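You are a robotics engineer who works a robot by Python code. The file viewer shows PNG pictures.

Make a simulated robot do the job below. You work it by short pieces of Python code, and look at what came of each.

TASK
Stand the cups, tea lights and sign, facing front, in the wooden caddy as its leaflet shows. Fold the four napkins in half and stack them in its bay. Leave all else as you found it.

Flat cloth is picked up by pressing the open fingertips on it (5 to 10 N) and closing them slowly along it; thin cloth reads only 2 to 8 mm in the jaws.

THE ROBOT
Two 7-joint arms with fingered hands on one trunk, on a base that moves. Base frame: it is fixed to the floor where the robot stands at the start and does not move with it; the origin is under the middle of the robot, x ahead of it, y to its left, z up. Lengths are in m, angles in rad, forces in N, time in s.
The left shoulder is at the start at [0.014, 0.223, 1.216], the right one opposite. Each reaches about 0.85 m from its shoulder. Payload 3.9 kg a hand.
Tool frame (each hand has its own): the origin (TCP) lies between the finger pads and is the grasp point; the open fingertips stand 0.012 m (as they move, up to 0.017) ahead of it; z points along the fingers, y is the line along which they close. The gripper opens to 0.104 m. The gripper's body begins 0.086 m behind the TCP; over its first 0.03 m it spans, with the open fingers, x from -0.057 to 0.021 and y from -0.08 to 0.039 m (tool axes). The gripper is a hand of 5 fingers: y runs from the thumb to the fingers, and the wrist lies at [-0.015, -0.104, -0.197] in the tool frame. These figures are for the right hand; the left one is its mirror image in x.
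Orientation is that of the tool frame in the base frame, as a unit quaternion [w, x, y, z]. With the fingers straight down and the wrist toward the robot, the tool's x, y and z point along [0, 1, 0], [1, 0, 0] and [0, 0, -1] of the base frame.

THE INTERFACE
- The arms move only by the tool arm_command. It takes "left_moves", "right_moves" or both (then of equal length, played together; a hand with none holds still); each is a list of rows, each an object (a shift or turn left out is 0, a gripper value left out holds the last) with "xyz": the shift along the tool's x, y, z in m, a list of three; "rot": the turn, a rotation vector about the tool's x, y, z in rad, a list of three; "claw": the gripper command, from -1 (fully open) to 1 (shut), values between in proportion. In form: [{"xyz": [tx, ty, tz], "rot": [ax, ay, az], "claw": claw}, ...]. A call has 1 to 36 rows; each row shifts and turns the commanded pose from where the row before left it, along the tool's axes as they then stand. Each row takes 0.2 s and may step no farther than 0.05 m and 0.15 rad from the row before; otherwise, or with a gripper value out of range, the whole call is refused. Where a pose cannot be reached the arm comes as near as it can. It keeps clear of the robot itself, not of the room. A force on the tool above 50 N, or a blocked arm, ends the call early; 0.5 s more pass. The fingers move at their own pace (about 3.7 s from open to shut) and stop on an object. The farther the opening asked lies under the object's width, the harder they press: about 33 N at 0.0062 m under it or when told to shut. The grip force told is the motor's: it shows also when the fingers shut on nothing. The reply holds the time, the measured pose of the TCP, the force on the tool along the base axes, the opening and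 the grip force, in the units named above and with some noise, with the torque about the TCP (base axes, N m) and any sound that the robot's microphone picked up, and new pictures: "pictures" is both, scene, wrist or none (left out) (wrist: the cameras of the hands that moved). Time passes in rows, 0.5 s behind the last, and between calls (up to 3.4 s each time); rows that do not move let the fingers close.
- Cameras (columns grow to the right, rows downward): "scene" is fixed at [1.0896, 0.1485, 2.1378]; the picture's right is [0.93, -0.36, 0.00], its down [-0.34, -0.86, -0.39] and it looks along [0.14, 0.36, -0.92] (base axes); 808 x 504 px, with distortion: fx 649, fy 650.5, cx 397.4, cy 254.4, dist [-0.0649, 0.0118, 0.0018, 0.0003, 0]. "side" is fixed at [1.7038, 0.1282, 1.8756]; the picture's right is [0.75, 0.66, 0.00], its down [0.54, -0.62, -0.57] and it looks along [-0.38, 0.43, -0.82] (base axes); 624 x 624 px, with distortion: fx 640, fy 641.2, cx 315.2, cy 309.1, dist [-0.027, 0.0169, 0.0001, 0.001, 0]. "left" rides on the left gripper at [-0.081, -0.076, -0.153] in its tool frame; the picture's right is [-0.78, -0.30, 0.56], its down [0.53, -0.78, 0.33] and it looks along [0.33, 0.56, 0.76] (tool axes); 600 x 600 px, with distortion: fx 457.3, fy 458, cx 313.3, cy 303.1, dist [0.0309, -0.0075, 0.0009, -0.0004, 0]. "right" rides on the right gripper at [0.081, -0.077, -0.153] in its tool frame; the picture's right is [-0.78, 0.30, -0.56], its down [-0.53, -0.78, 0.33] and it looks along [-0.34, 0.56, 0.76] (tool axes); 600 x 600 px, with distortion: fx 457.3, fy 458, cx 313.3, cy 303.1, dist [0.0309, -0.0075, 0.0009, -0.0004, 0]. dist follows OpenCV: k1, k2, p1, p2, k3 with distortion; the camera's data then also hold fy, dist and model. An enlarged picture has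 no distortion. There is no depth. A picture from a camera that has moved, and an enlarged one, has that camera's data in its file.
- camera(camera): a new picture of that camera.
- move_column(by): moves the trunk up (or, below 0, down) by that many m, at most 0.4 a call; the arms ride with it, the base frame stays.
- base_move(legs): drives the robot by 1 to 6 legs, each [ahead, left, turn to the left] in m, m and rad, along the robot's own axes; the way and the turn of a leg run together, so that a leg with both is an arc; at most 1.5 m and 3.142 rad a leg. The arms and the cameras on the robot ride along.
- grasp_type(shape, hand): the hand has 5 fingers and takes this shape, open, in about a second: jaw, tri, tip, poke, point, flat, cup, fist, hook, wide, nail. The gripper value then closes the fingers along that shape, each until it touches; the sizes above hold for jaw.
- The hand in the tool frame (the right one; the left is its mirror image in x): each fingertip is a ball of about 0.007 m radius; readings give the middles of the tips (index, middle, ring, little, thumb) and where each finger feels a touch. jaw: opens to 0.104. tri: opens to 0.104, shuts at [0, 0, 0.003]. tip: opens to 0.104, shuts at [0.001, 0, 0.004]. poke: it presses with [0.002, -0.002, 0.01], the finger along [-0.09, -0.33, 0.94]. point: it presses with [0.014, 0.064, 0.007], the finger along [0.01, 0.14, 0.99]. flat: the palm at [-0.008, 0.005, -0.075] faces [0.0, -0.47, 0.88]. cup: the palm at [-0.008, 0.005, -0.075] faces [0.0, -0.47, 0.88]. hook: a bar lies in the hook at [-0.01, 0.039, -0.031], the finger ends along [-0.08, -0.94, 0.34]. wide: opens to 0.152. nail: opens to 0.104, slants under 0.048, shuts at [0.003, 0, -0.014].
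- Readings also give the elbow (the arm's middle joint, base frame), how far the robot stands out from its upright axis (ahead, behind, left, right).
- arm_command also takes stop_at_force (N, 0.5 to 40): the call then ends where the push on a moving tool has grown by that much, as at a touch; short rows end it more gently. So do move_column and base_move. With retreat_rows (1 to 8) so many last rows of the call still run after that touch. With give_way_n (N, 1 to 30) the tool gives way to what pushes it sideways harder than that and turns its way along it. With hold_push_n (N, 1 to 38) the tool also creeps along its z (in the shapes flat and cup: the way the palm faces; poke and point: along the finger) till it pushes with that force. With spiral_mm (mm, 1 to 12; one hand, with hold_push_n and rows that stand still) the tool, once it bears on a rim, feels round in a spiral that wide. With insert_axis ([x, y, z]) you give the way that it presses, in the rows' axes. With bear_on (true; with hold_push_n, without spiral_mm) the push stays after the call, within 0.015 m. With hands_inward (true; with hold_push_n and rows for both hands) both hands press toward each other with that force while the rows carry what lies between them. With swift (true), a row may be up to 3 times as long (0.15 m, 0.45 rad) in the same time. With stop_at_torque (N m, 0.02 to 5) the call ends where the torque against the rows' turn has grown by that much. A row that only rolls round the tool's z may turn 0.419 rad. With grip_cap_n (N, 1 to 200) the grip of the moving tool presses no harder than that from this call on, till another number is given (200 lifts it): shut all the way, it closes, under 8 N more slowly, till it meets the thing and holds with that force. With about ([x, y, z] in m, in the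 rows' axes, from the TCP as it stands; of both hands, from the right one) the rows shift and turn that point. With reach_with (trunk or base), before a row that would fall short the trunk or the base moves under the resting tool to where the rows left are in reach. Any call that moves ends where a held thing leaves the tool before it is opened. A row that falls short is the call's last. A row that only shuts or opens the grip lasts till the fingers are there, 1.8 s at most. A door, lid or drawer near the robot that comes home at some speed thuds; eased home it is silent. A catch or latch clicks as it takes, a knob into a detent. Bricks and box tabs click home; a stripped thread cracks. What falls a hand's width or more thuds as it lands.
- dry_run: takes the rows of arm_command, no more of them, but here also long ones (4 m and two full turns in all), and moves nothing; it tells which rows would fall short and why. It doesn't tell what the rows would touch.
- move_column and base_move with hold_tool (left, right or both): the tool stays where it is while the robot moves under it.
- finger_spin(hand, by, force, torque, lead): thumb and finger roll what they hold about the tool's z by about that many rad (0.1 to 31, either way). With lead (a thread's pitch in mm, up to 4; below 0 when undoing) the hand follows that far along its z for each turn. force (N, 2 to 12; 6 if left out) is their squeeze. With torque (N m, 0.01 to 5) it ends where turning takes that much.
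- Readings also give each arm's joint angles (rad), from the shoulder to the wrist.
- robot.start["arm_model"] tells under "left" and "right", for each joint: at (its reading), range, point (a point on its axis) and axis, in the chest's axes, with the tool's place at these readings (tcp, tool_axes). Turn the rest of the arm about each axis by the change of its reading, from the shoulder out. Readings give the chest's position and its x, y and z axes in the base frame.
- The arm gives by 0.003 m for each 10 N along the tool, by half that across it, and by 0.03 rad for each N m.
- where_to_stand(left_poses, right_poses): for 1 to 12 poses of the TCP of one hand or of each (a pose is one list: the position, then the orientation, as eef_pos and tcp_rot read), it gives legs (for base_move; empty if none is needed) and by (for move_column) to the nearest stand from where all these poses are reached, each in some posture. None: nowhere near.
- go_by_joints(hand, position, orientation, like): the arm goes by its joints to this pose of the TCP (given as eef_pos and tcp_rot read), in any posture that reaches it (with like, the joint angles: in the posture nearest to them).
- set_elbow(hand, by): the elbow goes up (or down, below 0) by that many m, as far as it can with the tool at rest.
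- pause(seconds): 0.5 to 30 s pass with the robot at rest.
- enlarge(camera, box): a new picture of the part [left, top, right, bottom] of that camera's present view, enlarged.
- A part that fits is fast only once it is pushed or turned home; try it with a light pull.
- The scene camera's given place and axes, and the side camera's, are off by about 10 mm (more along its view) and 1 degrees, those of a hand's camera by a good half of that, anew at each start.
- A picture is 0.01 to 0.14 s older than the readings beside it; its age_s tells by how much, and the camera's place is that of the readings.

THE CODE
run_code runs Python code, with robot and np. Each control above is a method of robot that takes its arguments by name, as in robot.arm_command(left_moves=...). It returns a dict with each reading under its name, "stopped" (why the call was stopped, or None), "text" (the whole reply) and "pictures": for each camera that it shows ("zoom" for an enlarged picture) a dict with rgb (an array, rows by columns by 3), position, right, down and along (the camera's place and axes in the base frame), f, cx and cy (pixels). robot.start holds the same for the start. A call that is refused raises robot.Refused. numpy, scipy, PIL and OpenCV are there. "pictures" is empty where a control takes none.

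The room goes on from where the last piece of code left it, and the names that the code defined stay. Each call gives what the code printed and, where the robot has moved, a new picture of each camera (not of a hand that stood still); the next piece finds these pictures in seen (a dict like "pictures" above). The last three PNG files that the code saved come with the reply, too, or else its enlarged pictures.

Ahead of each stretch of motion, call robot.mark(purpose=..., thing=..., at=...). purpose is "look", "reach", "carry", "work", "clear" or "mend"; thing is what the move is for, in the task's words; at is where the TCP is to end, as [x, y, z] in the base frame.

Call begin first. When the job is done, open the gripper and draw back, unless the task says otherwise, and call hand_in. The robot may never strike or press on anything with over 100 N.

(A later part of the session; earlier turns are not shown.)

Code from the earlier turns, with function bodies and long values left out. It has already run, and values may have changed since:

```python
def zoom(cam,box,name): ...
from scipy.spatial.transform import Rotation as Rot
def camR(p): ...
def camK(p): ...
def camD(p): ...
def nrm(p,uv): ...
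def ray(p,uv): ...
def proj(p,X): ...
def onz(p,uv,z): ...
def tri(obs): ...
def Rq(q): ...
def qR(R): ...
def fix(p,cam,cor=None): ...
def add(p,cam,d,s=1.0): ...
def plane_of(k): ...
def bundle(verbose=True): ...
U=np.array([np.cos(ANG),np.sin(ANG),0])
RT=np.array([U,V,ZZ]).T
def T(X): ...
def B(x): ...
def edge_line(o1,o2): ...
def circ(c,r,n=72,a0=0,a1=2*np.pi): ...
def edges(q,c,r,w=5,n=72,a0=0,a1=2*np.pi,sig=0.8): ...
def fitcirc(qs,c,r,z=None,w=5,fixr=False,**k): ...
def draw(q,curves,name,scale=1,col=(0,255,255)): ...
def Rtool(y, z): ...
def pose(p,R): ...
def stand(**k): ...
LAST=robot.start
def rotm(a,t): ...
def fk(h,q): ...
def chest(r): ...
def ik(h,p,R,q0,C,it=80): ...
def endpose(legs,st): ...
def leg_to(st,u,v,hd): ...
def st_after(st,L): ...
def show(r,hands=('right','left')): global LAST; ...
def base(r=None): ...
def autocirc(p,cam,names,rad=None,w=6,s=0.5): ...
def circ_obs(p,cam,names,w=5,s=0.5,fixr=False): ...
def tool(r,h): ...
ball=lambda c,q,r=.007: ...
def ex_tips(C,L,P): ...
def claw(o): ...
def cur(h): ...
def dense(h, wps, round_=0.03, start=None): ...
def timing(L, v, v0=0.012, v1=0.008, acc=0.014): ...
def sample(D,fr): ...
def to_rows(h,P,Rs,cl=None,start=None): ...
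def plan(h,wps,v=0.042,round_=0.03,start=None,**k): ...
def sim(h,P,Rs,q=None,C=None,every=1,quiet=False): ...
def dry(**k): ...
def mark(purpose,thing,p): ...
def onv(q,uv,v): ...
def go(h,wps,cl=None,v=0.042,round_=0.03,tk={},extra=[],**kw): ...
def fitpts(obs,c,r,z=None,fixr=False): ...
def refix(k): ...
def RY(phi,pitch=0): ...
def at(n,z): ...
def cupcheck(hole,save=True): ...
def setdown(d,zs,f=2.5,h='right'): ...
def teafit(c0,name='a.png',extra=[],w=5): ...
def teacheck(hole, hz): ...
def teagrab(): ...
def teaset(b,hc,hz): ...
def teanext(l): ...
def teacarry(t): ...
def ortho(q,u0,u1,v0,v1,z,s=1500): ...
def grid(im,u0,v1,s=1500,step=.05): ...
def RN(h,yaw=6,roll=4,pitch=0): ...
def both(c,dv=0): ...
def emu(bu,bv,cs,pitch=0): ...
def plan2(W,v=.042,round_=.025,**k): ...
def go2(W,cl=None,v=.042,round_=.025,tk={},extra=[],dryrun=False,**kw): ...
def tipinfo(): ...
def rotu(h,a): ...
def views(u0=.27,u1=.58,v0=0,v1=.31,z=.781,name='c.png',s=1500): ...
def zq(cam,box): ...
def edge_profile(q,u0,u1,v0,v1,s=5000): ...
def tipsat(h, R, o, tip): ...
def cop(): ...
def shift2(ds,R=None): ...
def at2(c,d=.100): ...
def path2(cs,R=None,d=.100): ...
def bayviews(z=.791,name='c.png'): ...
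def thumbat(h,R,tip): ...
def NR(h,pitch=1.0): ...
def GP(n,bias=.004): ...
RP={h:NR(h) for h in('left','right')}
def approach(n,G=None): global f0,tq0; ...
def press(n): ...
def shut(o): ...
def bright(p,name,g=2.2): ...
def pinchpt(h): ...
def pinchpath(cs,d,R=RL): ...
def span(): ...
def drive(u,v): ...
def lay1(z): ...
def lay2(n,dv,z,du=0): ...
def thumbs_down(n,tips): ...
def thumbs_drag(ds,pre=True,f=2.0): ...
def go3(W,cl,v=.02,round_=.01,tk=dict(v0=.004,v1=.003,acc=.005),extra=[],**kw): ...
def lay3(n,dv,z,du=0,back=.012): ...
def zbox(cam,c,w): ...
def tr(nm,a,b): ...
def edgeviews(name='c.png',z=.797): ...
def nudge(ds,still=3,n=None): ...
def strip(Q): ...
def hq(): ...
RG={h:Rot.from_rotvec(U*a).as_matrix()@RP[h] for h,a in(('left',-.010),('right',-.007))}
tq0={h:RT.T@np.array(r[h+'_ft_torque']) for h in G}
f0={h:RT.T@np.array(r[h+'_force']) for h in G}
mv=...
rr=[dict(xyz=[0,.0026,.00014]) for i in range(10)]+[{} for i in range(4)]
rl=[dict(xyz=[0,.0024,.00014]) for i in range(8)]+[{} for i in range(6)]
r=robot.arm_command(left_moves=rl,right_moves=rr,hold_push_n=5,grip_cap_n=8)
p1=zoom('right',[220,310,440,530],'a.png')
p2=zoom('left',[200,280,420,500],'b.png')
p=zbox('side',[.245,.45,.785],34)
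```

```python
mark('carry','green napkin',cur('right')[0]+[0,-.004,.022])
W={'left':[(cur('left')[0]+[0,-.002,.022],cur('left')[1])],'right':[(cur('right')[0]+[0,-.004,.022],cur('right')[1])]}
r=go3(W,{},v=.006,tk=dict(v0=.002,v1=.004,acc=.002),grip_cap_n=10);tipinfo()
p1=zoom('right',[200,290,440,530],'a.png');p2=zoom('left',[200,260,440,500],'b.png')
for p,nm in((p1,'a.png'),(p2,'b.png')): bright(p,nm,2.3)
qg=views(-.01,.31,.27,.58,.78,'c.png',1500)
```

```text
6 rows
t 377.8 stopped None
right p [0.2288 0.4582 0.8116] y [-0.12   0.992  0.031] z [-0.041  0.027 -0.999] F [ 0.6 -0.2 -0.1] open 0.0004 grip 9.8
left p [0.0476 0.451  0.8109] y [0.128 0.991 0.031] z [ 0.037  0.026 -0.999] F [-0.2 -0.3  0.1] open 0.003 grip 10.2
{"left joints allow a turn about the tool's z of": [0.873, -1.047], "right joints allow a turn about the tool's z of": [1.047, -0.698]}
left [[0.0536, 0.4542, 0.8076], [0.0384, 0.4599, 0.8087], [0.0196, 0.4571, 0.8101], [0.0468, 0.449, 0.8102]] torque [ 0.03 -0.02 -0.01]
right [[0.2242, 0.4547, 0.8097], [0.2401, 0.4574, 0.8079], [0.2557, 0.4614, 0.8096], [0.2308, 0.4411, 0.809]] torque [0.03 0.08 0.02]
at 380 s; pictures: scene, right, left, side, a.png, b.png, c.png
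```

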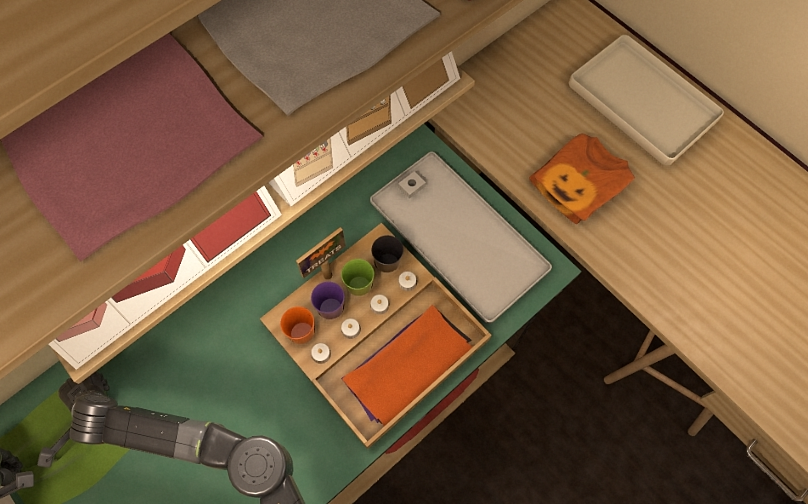

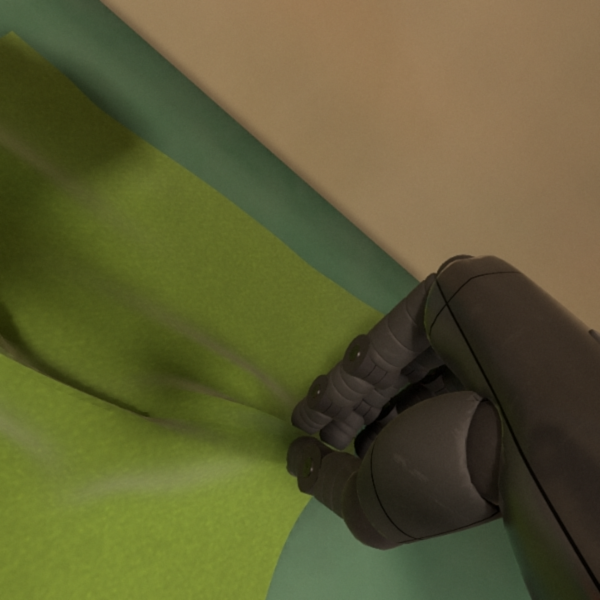

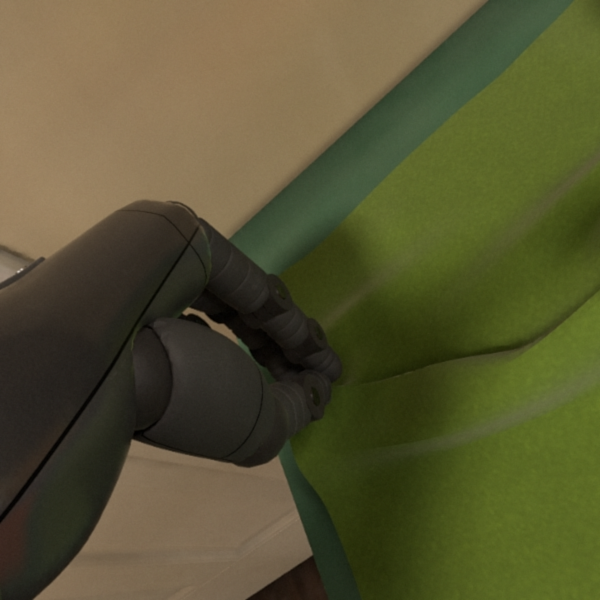

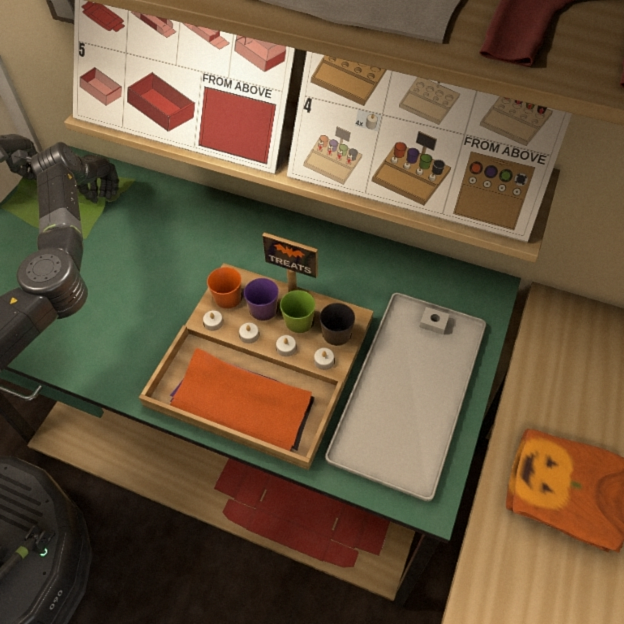

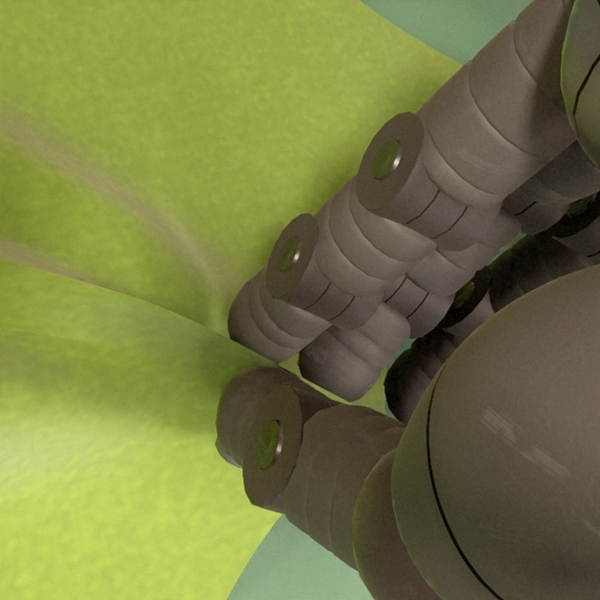

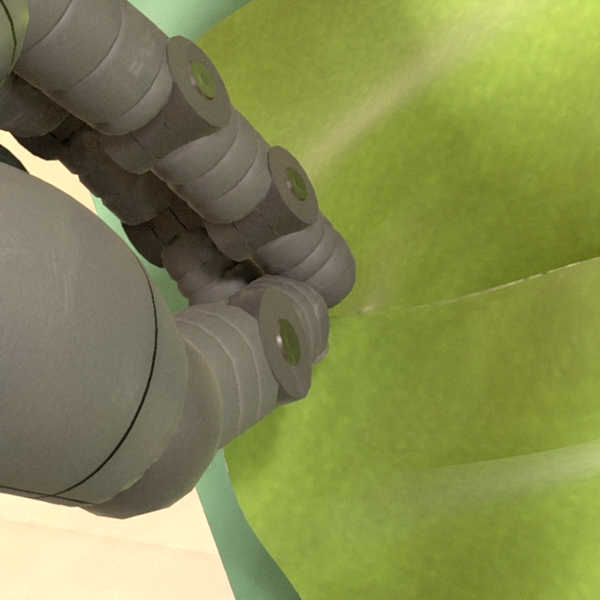

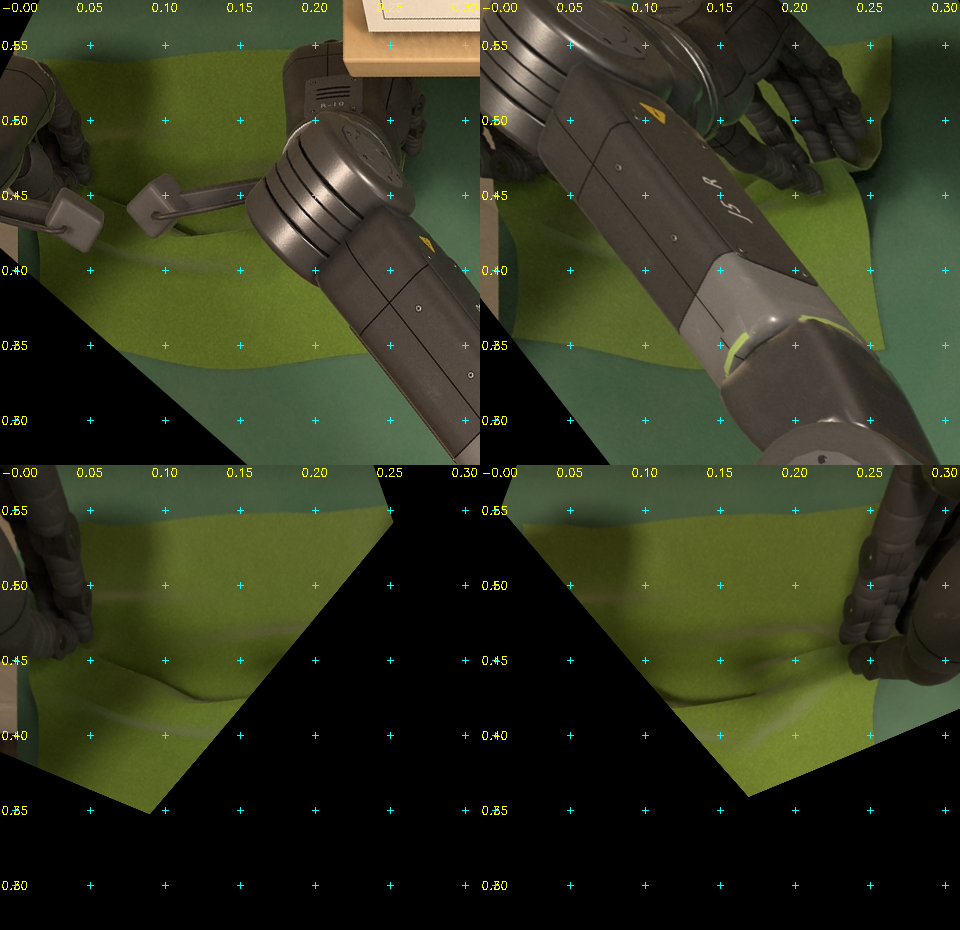

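```python
p=zbox('side',[.05,.44,.795],26);bright(p,'a.png',2.5)
p=zoom('scene',[0,440,90,504],'b.png');bright(p,'b.png',2.8)
p=zoom('left',[270,330,400,460],'c.png');bright(p,'c.png',2.8)
print({k:v for k,v in LAST.items() if 'tips' in k or 'touch' in k})
```

```text
{'left_fingertips': [[-0.0054, 0.0038, 0.0036], [0.0103, 0.0075, 0.0021], [0.0286, 0.0024, -0.0001], [0.0435, 0.0045, -0.0127], [0.0006, -0.0022, 0.0006]], 'right_fingertips': [[0.0049, -0.003, 0.002], [-0.0113, -0.0023, 0.0032], [-0.0272, -0.0001, 0.001], [-0.0428, 0.0022, -0.0124], [0.0, -0.0173, 0.0021]]}
at 380 s; pictures: a.png, b.png, c.png
```

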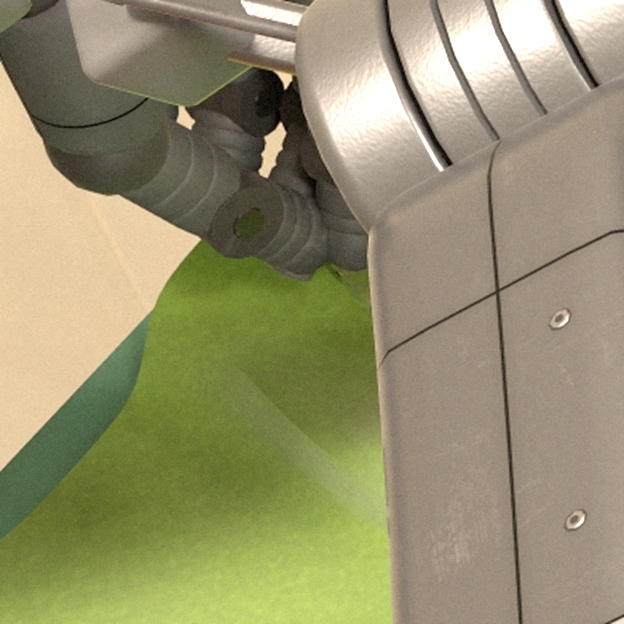

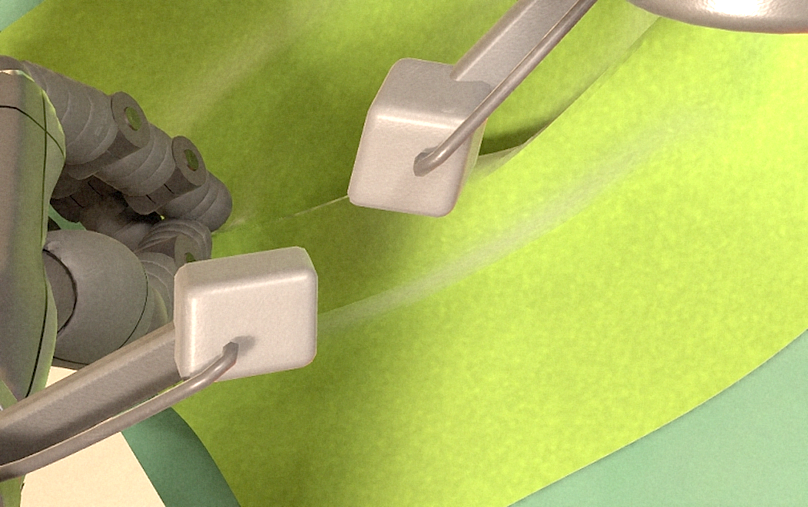

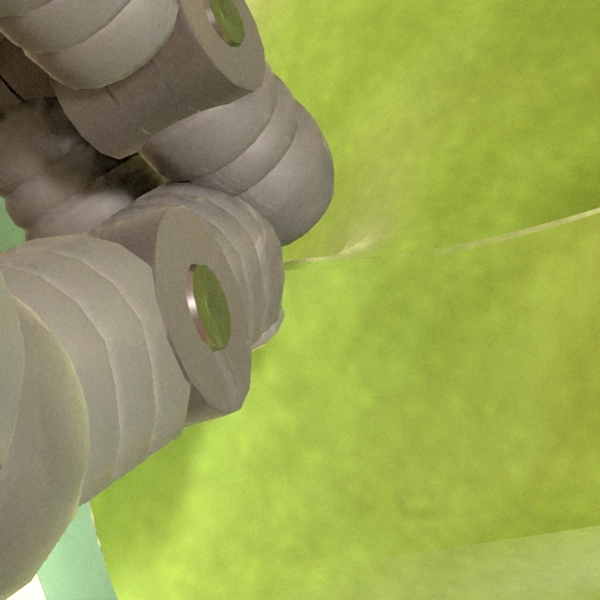

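```python
pl=fix(p,'left');ps=fix(zoom('scene',[0,440,90,504],'b.png'),'scene');pd=zbox('side',[.05,.44,.795],26)
X,e=tri([(pl,(355,245)),(ps,(236,226))]);print(T(X),e)
for z in(.79,.795,.80,.805): print(z,T(onz(pl,(355,245),z)).round(4),T(onz(ps,(236,226),z)).round(4),proj(pd,onz(pl,(355,245),z)).round())
for h in('left',):
    P,R=cur(h)
    for i in(0,4):
        t=B(P)+R@np.array(LAST[h+'_fingertips'][i]);print(i,proj(pl,t).round(),proj(ps,t).round(),proj(pd,t).round())
```

```text
[0.055  0.4474 0.797 ] 0.00035438654538293943
0.79 [0.053  0.4512 0.79  ] [0.0521 0.4505 0.79  ] [[373. 301.]]
0.795 [0.0547 0.4484 0.795 ] [0.0539 0.4484 0.795 ] [[363. 294.]]
0.8 [0.0564 0.4456 0.8   ] [0.0558 0.4462 0.8   ] [[353. 288.]]
0.805 [0.0581 0.4428 0.805 ] [0.0576 0.4441 0.805 ] [[342. 281.]]
0 [[252. 167.]] [[197. 205.]] [[353. 229.]]
4 [[202. 248.]] [[177. 238.]] [[305. 227.]]
at 380 s; pictures: b.png
```

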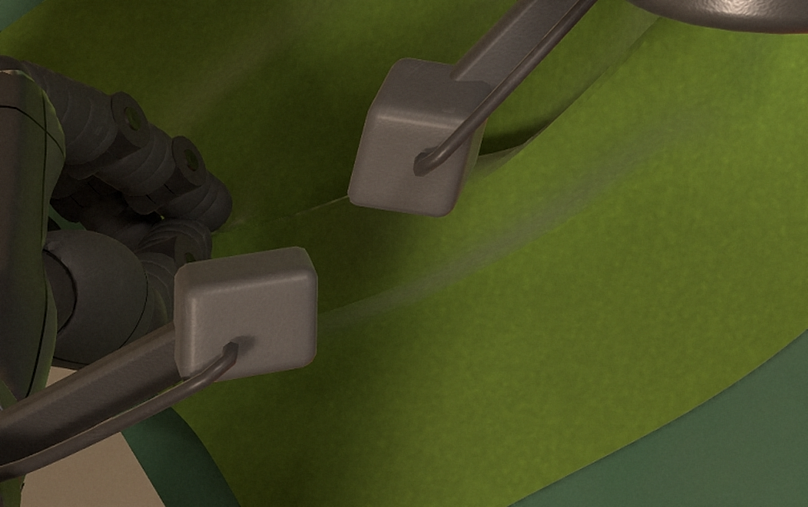

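```python
mark('mend','green napkin',[.047,.456,.813])
p,R=cur('left')
P=[p+[0,.001*i,.0005*i] for i in range(1,6)]
sl=Rot.from_matrix(R.T@RG['left']).as_rotvec()
r=robot.arm_command(left_moves=to_rows('left',P,[R@Rot.from_rotvec(sl*i/5).as_matrix() for i in range(1,6)],claw(.036))+[{}]*4);show(r);tipinfo()
pa=zbox('side',[.05,.45,.79],34);bright(pa,'a.png',2.5)
pb=fix(zoom('left',[190,230,490,530],'b.png'),'left');bright(pb,'b.png',2.4)
qg=views(-.01,.2,.33,.56,.785,'c.png',2500)
```

```text
t 382.3 stopped None
right p [0.2291 0.4582 0.8111] y [-0.12   0.992  0.031] z [-0.041  0.027 -0.999] F [ 0.6 -0.1 -0.2] open 0.0004 grip 10.1
left p [0.0476 0.4558 0.813 ] y [0.118 0.993 0.011] z [ 0.045  0.006 -0.999] F [-0.6 -0.4  0.5] open 0.035 grip 0.1
{'left_mean force': [-0.28, -0.44, 0.4], 'right_mean force': [0.57, 0.09, -0.26], "left joints allow a turn about the tool's z of": [0.873, -0.873]}
left [[0.0568, 0.4801, 0.8091], [0.0393, 0.4817, 0.8083], [0.0227, 0.4848, 0.8114], [0.0454, 0.4298, 0.8098]] torque [ 0.04 -0.04 -0.03]
right [[0.2245, 0.4547, 0.8092], [0.2404, 0.4574, 0.8074], [0.256, 0.4614, 0.8091], [0.2311, 0.4411, 0.8085]] torque [0.01 0.09 0.02]
at 382 s; pictures: scene, left, side, a.png, b.png, c.png
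```

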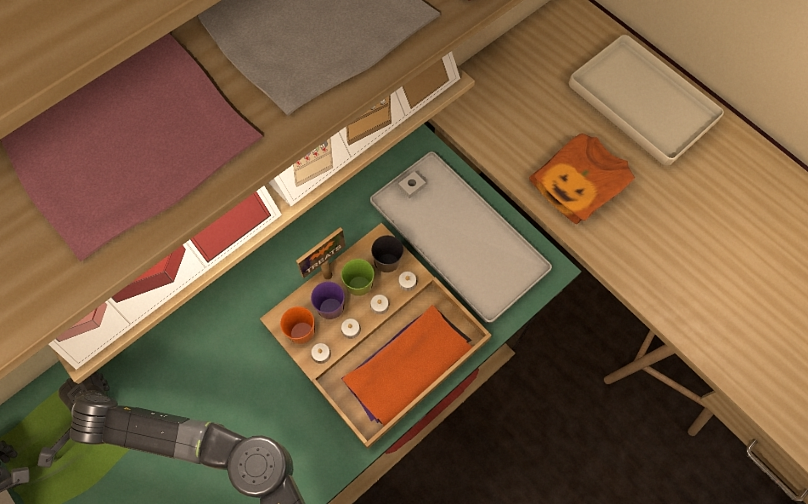

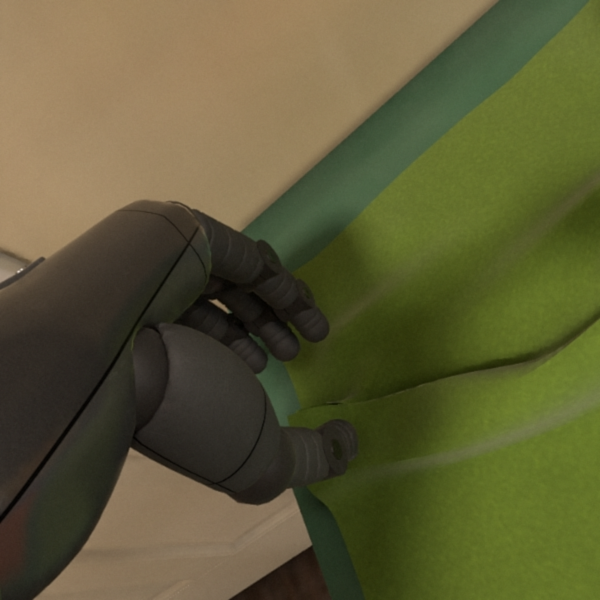

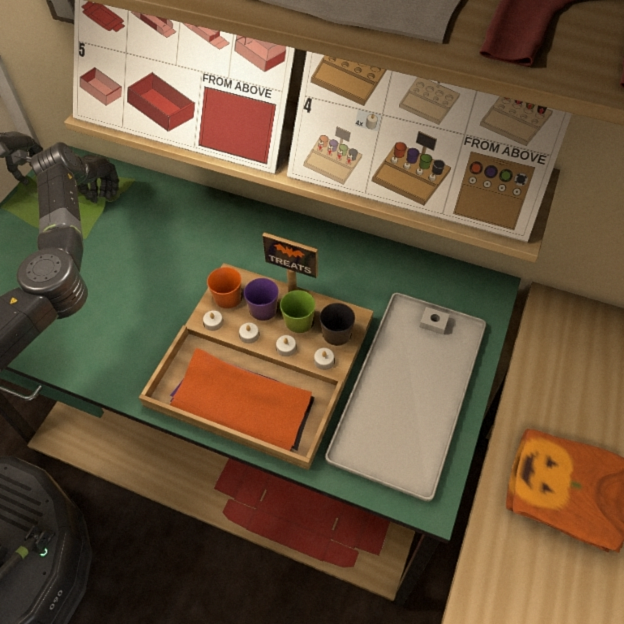

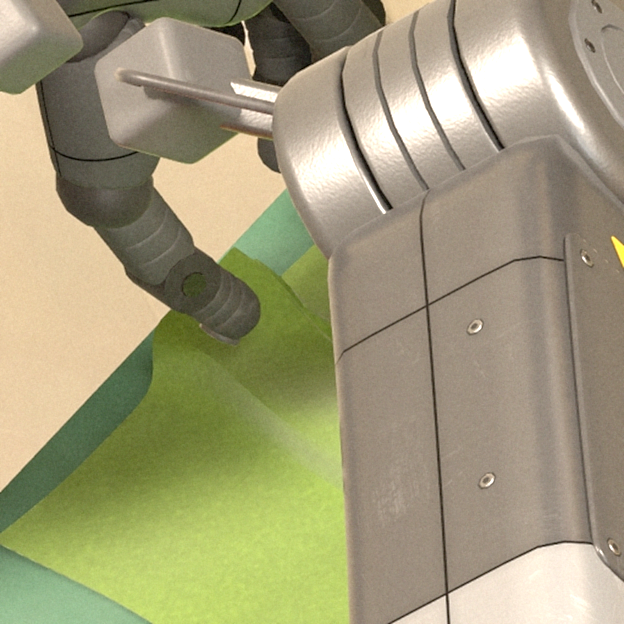

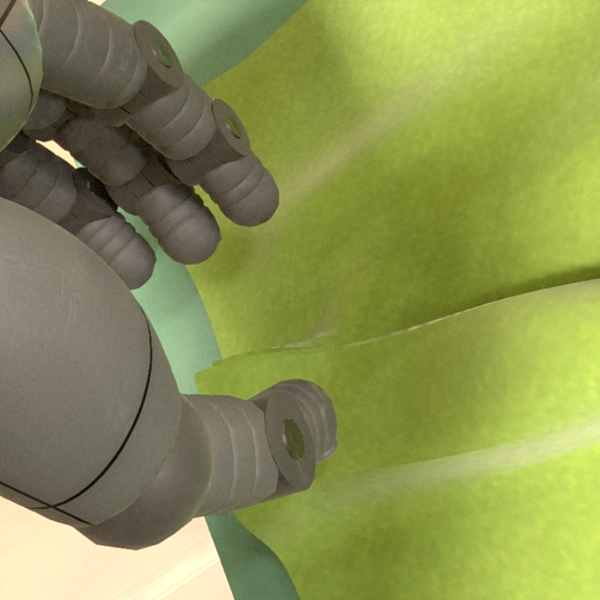

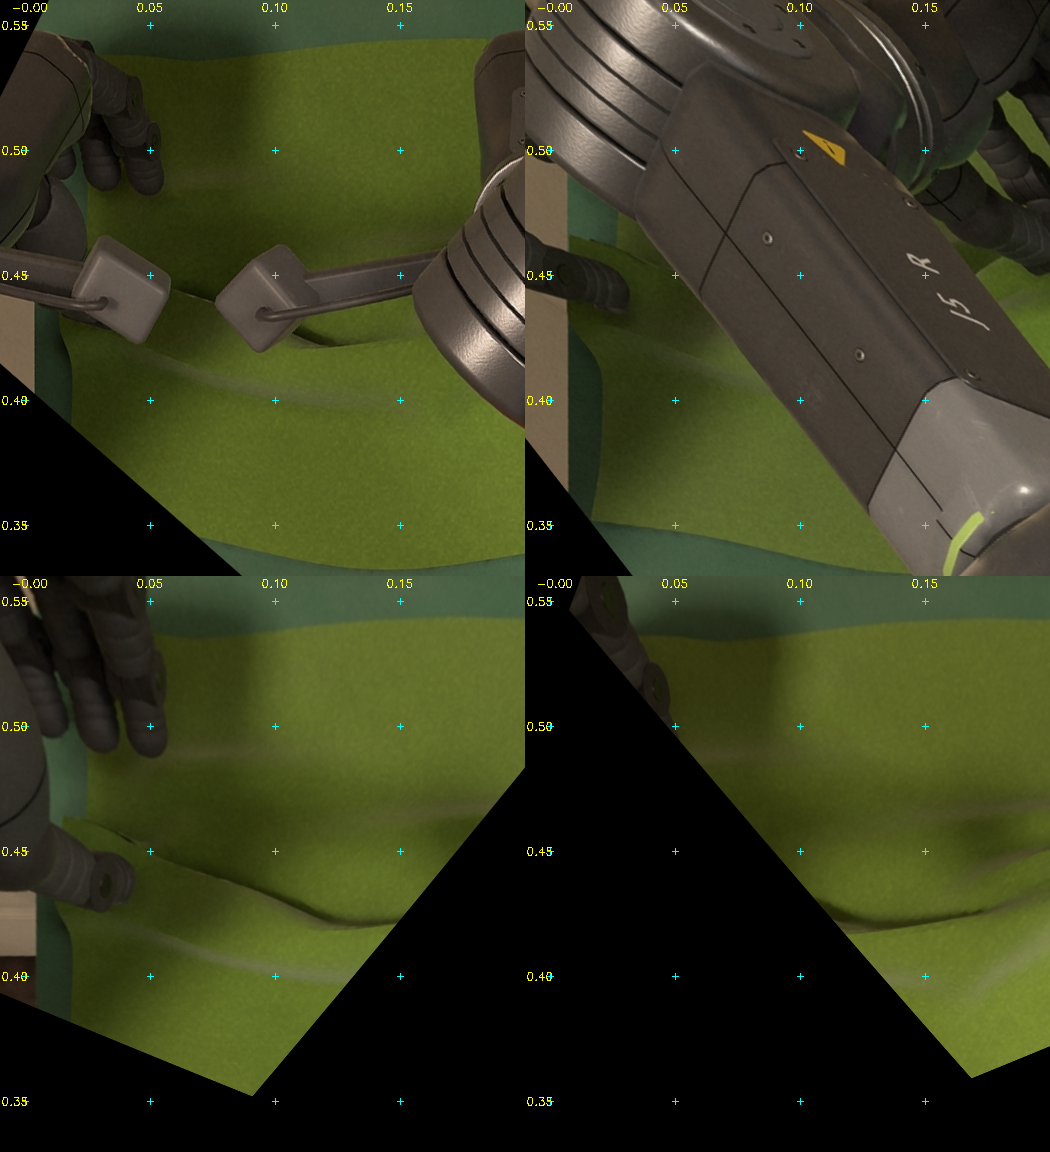

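```python
R4=Rot.from_rotvec(U*.22).as_matrix()@RP['left']
tip=np.array([.046,.368,.792]);g=tip-RT.T@R4@np.array([0,-.0295,.003]);mark('mend','green napkin',g+[0,-.06,-.003])
W={'left':[(g+[0,.012,.017],R4),(g,R4)]}
r=go3(W,{'left':claw(.045)},v=.018,round_=.01,tk=dict(v0=.006,v1=.002,acc=.006));tipinfo()
n=11;fr=(1-np.cos(np.pi*np.arange(1,n+1)/n))/2
p,R=cur('left');dz=-(p+RT.T@R@np.array(LAST['left_fingertips'][4]))[2]+.7885
P=[p+[0,0,dz*.7]]+[p+[0,0,dz]]*3+[p+[0,-.06*k,dz] for k in fr]
r=robot.arm_command(left_moves=to_rows('left',P,[R]*len(P)),hold_push_n=3.5);show(r);tipinfo()
qg=views(-.01,.31,.27,.58,.78,'c.png',1500)
```

```text
9 rows
t 384.5 stopped None
right p [0.2288 0.4581 0.8111] y [-0.12   0.992  0.031] z [-0.041  0.027 -0.999] F [ 0.5 -0.1  0. ] open 0.0004 grip 10.1
left p [0.049  0.3957 0.8025] y [0.119 0.966 0.231] z [ 0.037  0.228 -0.973] F [-0.  -0.1  0.5] open 0.0437 grip 0.1
{"left joints allow a turn about the tool's z of": [1.92, -1.92]}
left [[0.0589, 0.4249, 0.8048], [0.0415, 0.4272, 0.8051], [0.0251, 0.4289, 0.8081], [0.0453, 0.3667, 0.793]] torque [-0.03  0.03  0.  ]
right [[0.2243, 0.4546, 0.8092], [0.2402, 0.4573, 0.8074], [0.2558, 0.4613, 0.8091], [0.2308, 0.441, 0.8085]] torque [-0.01  0.08  0.02]
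t 387.8 stopped None
right p [0.2288 0.4579 0.8109] y [-0.12   0.992  0.031] z [-0.041  0.027 -0.999] F [-0.  -0.4 -0.2] open 0.0004 grip 10.0
left p [0.0494 0.3379 0.7994] y [0.118 0.965 0.235] z [ 0.038  0.232 -0.972] F [0.5 5.1 8.2] open 0.046 grip 0.0
{'left_touch': [None, None, None, None, [-0.0043, -0.0339, 0.0119]], "left joints allow a turn about the tool's z of": [3.316, -2.269]}
left [[0.0593, 0.3671, 0.8018], [0.0419, 0.3694, 0.8021], [0.0254, 0.371, 0.8051], [0.0464, 0.3095, 0.7891]] torque [-0.14  0.02 -0.01]
right [[0.2242, 0.4544, 0.809], [0.2401, 0.4571, 0.8072], [0.2557, 0.4611, 0.8089], [0.2308, 0.4408, 0.8083]] torque [-0.01  0.08  0.  ]
at 388 s; pictures: scene, left, side, c.png
```

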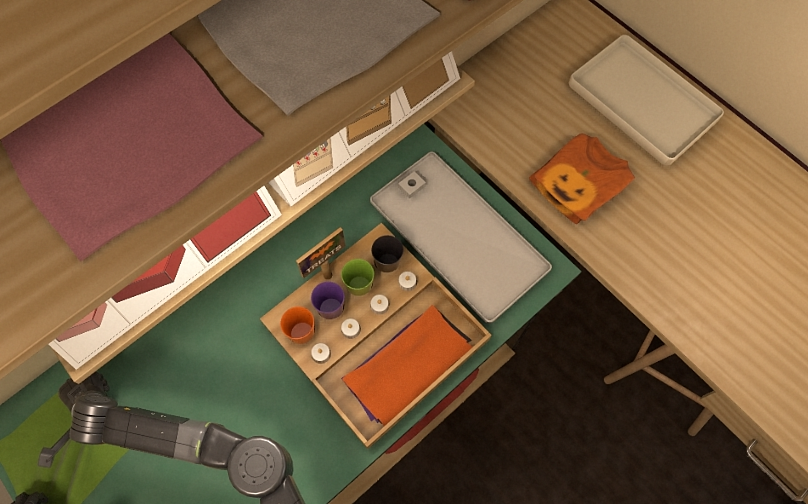

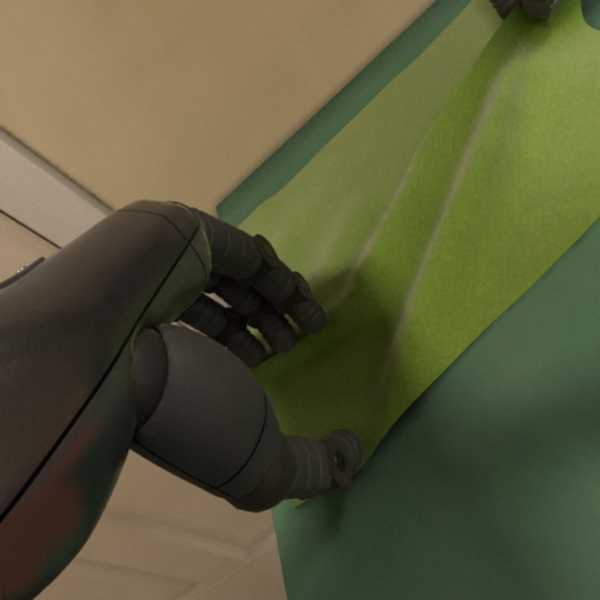

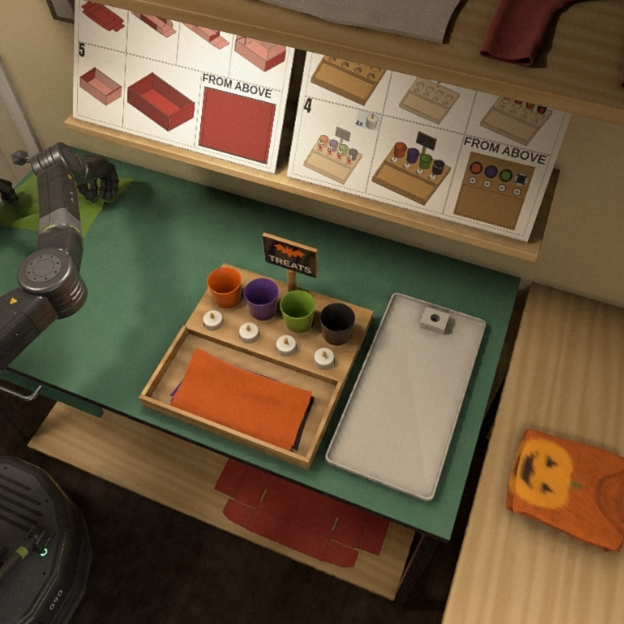

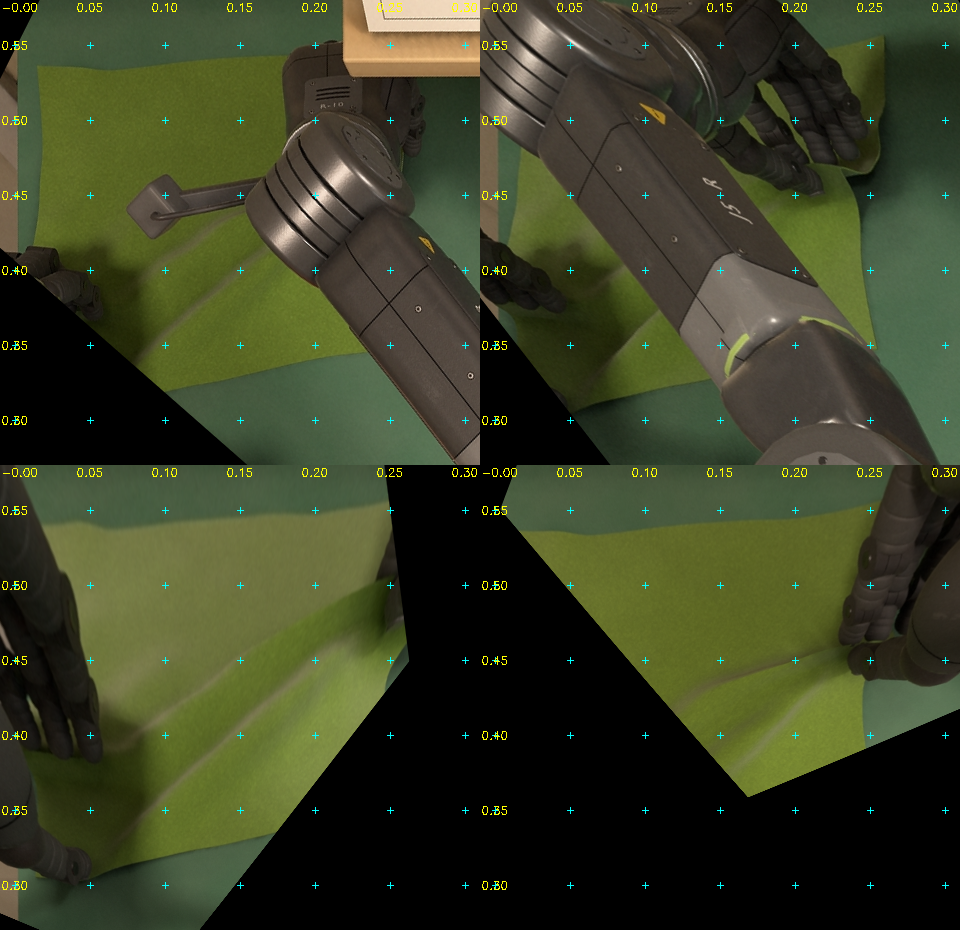

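```python
R5=Rot.from_rotvec(U*-.17).as_matrix()@RP['left']
g=tipsat('left',R5,.045,[.037,.401,.7915]);mark('mend','green napkin',g+[0,.018,-.003])
W={'left':[(cur('left')[0]+[0,.001,.016],R4),(g+[0,0,.016],R5),(g,R5)]}
S=plan2(W,.012,.008,v0=.005,v1=.002,acc=.004);n=len(S['left'][0]);print(n)
rows=to_rows('left',*S['left']);print(max(np.linalg.norm(x['rot']) for x in rows))
t=[l[:300] for l in robot.dry_run(left_moves=rows)['text'].split('\n') if 'fingertips' not in l];assert t==['every row is in reach'],t
r=robot.arm_command(left_moves=rows);show(r);tipinfo()
n=5;fr=(1-np.cos(np.pi*np.arange(1,n+1)/n))/2
p,R=cur('left');dz=-(p+RT.T@R@np.array(LAST['left_fingertips'][1]))[2]+.788;print(dz)
P=[p+[0,0,dz*.7]]+[p+[0,0,dz]]*3+[p+[0,.019*k,dz] for k in fr]
r=robot.arm_command(left_moves=to_rows('left',P,[R]*len(P)),hold_push_n=4.5);show(r);tipinfo()
pb=fix(zoom('left',[170,200,500,530],'b.png'),'left');bright(pb,'b.png',2.4)
qg=views(-.01,.2,.28,.56,.785,'c.png',2200)
```

```text
16
0.03556782867992522
t 391.5 stopped None
right p [0.229  0.458  0.8115] y [-0.12   0.992  0.031] z [-0.041  0.027 -0.999] F [ 0.5 -0.2 -0.1] open 0.0004 grip 9.7
left p [0.0446 0.3699 0.7973] y [ 0.127  0.98  -0.156] z [ 0.038 -0.162 -0.986] F [-0.1  0.6  2.4] open 0.0448 grip 0.2
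{"left joints allow a turn about the tool's z of": [1.396, -1.396]}
left [[0.0548, 0.3976, 0.7883], [0.0374, 0.4, 0.7876], [0.0209, 0.4029, 0.7897], [0.0417, 0.34, 0.7989]] torque [0.   0.06 0.  ]
right [[0.2244, 0.4545, 0.8096], [0.2404, 0.4572, 0.8078], [0.256, 0.4613, 0.8095], [0.231, 0.4409, 0.8089]] torque [0.01 0.08 0.01]
0.0003962792571510221
t 394.1 stopped None
right p [0.2291 0.4576 0.8114] y [-0.12   0.992  0.031] z [-0.041  0.027 -0.999] F [ 0.4 -0.3 -0.2] open 0.0 grip 10.3
left p [0.0456 0.3874 0.7965] y [ 0.127  0.98  -0.155] z [ 0.04  -0.161 -0.986] F [-0.4 -4.2  6.6] open 0.0429 grip 0.1
{"left joints allow a turn about the tool's z of": [1.222, -1.222]}
left [[0.0556, 0.4139, 0.7889], [0.0388, 0.415, 0.7879], [0.0219, 0.4204, 0.7889], [0.0427, 0.3575, 0.798]] torque [0.11 0.02 0.01]
right [[0.2245, 0.4541, 0.8095], [0.2398, 0.4574, 0.8075], [0.256, 0.4608, 0.8094], [0.2311, 0.4405, 0.8088]] torque [0.03 0.09 0.01]
at 394 s; pictures: scene, left, side, b.png, c.png
```

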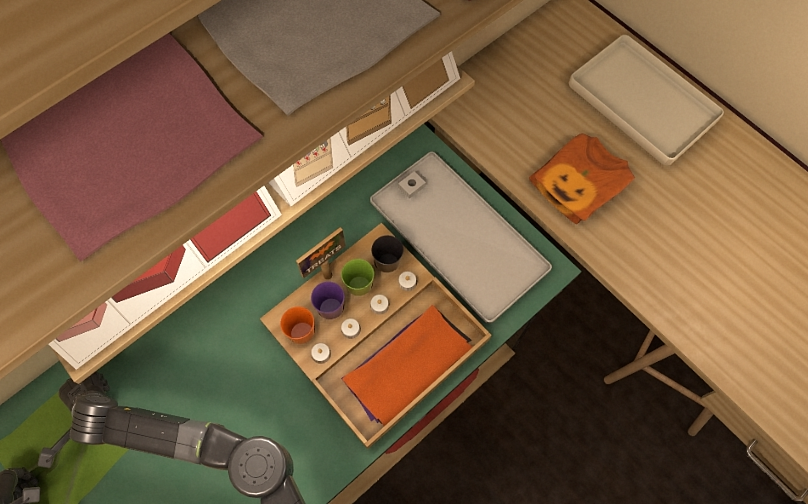

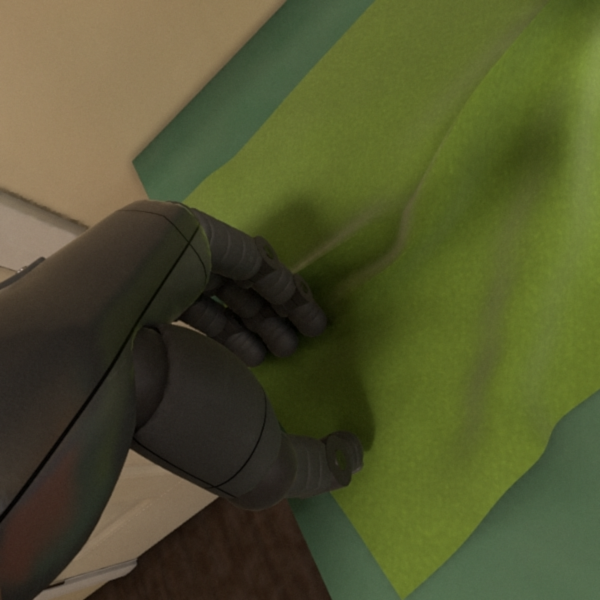

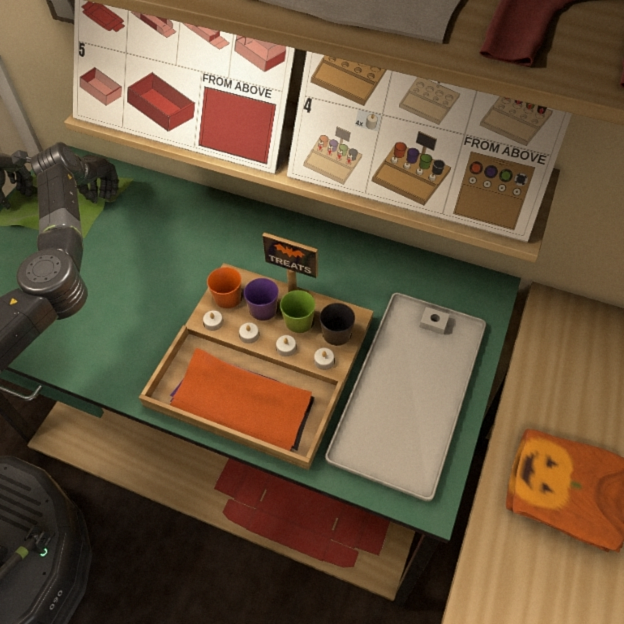

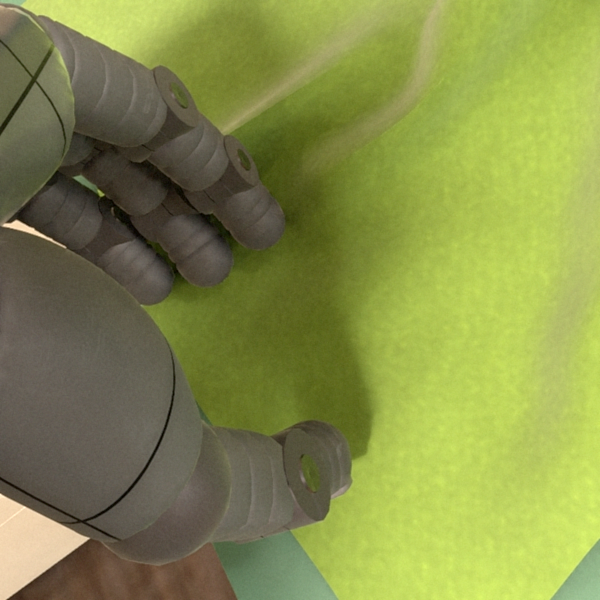

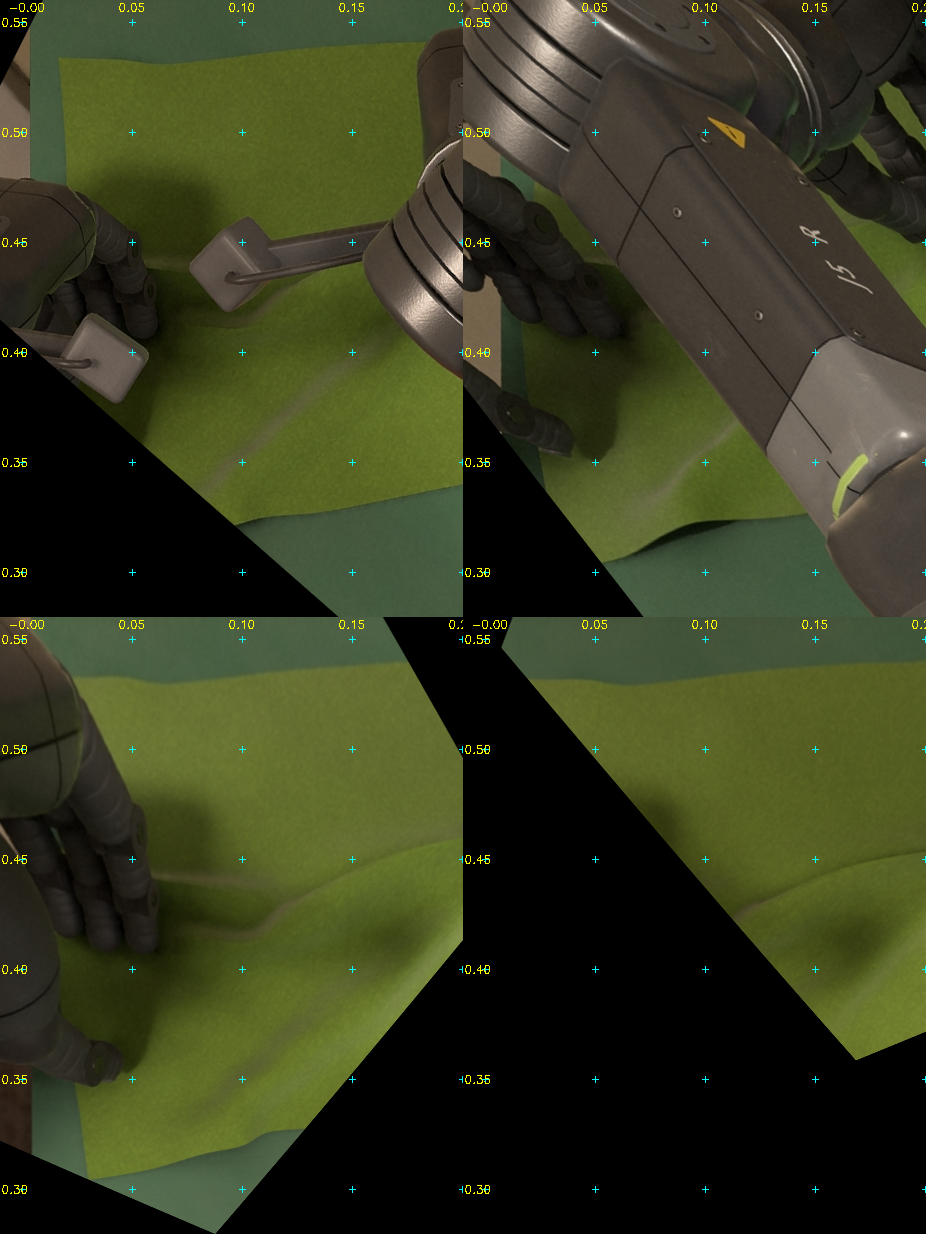

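```python
R6=Rot.from_rotvec(U*.007).as_matrix()@RP['left']
g=np.array([.045,.4295,.797]);mark('mend','green napkin',g)
W={'left':[(cur('left')[0]+[0,-.002,.022],R5),(g+[0,0,.02],R6),(g,R6)]}
r=go3(W,{},v=.013,round_=.008,tk=dict(v0=.005,v1=.002,acc=.004),extra=[{}]);tipinfo()
tq0['left']=RT.T@np.array(r['left_ft_torque']);f0['left']=RT.T@np.array(r['left_force'])
pb=fix(zoom('left',[170,200,500,530],'b.png'),'left');bright(pb,'b.png',2.4)
pa=zbox('side',[.05,.43,.79],34);bright(pa,'a.png',2.5)
qg=views(-.01,.2,.28,.56,.785,'c.png',2200)
```

```text
12 rows
t 396.8 stopped None
right p [0.229  0.4582 0.8113] y [-0.12   0.992  0.031] z [-0.041  0.027 -0.999] F [ 0.4 -0.3 -0.3] open 0.0 grip 10.4
left p [0.0441 0.431  0.7943] y [0.12  0.992 0.027] z [ 0.036  0.022 -0.999] F [ 0.  -0.2  0.4] open 0.0452 grip 0.0
{"left joints allow a turn about the tool's z of": [1.047, -1.222]}
left [[0.0537, 0.4603, 0.7911], [0.0375, 0.4621, 0.7906], [0.0202, 0.4646, 0.793], [0.0414, 0.4013, 0.7903]] torque [0.   0.04 0.01]
right [[0.2244, 0.4546, 0.8094], [0.2397, 0.458, 0.8074], [0.2559, 0.4614, 0.8093], [0.231, 0.441, 0.8087]] torque [0.03 0.08 0.01]
Traceback (most recent call last):
  File "code133", line 7, in <module>
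    pa=zbox('side',[.05,.43,.79],34);bright(pa,'a.png',2.5)
  File "code102", line 4, in zbox
    return fix(robot.enlarge(camera=cam,box=box)['pictures']['zoom'],cam)
               ~~~~~~~~~~~~~^^^^^^^^^^^^^^^^^^^^
Refused: -3 is not a number from 0 to 624
at 399 s; pictures: scene, left, side, b.png
```

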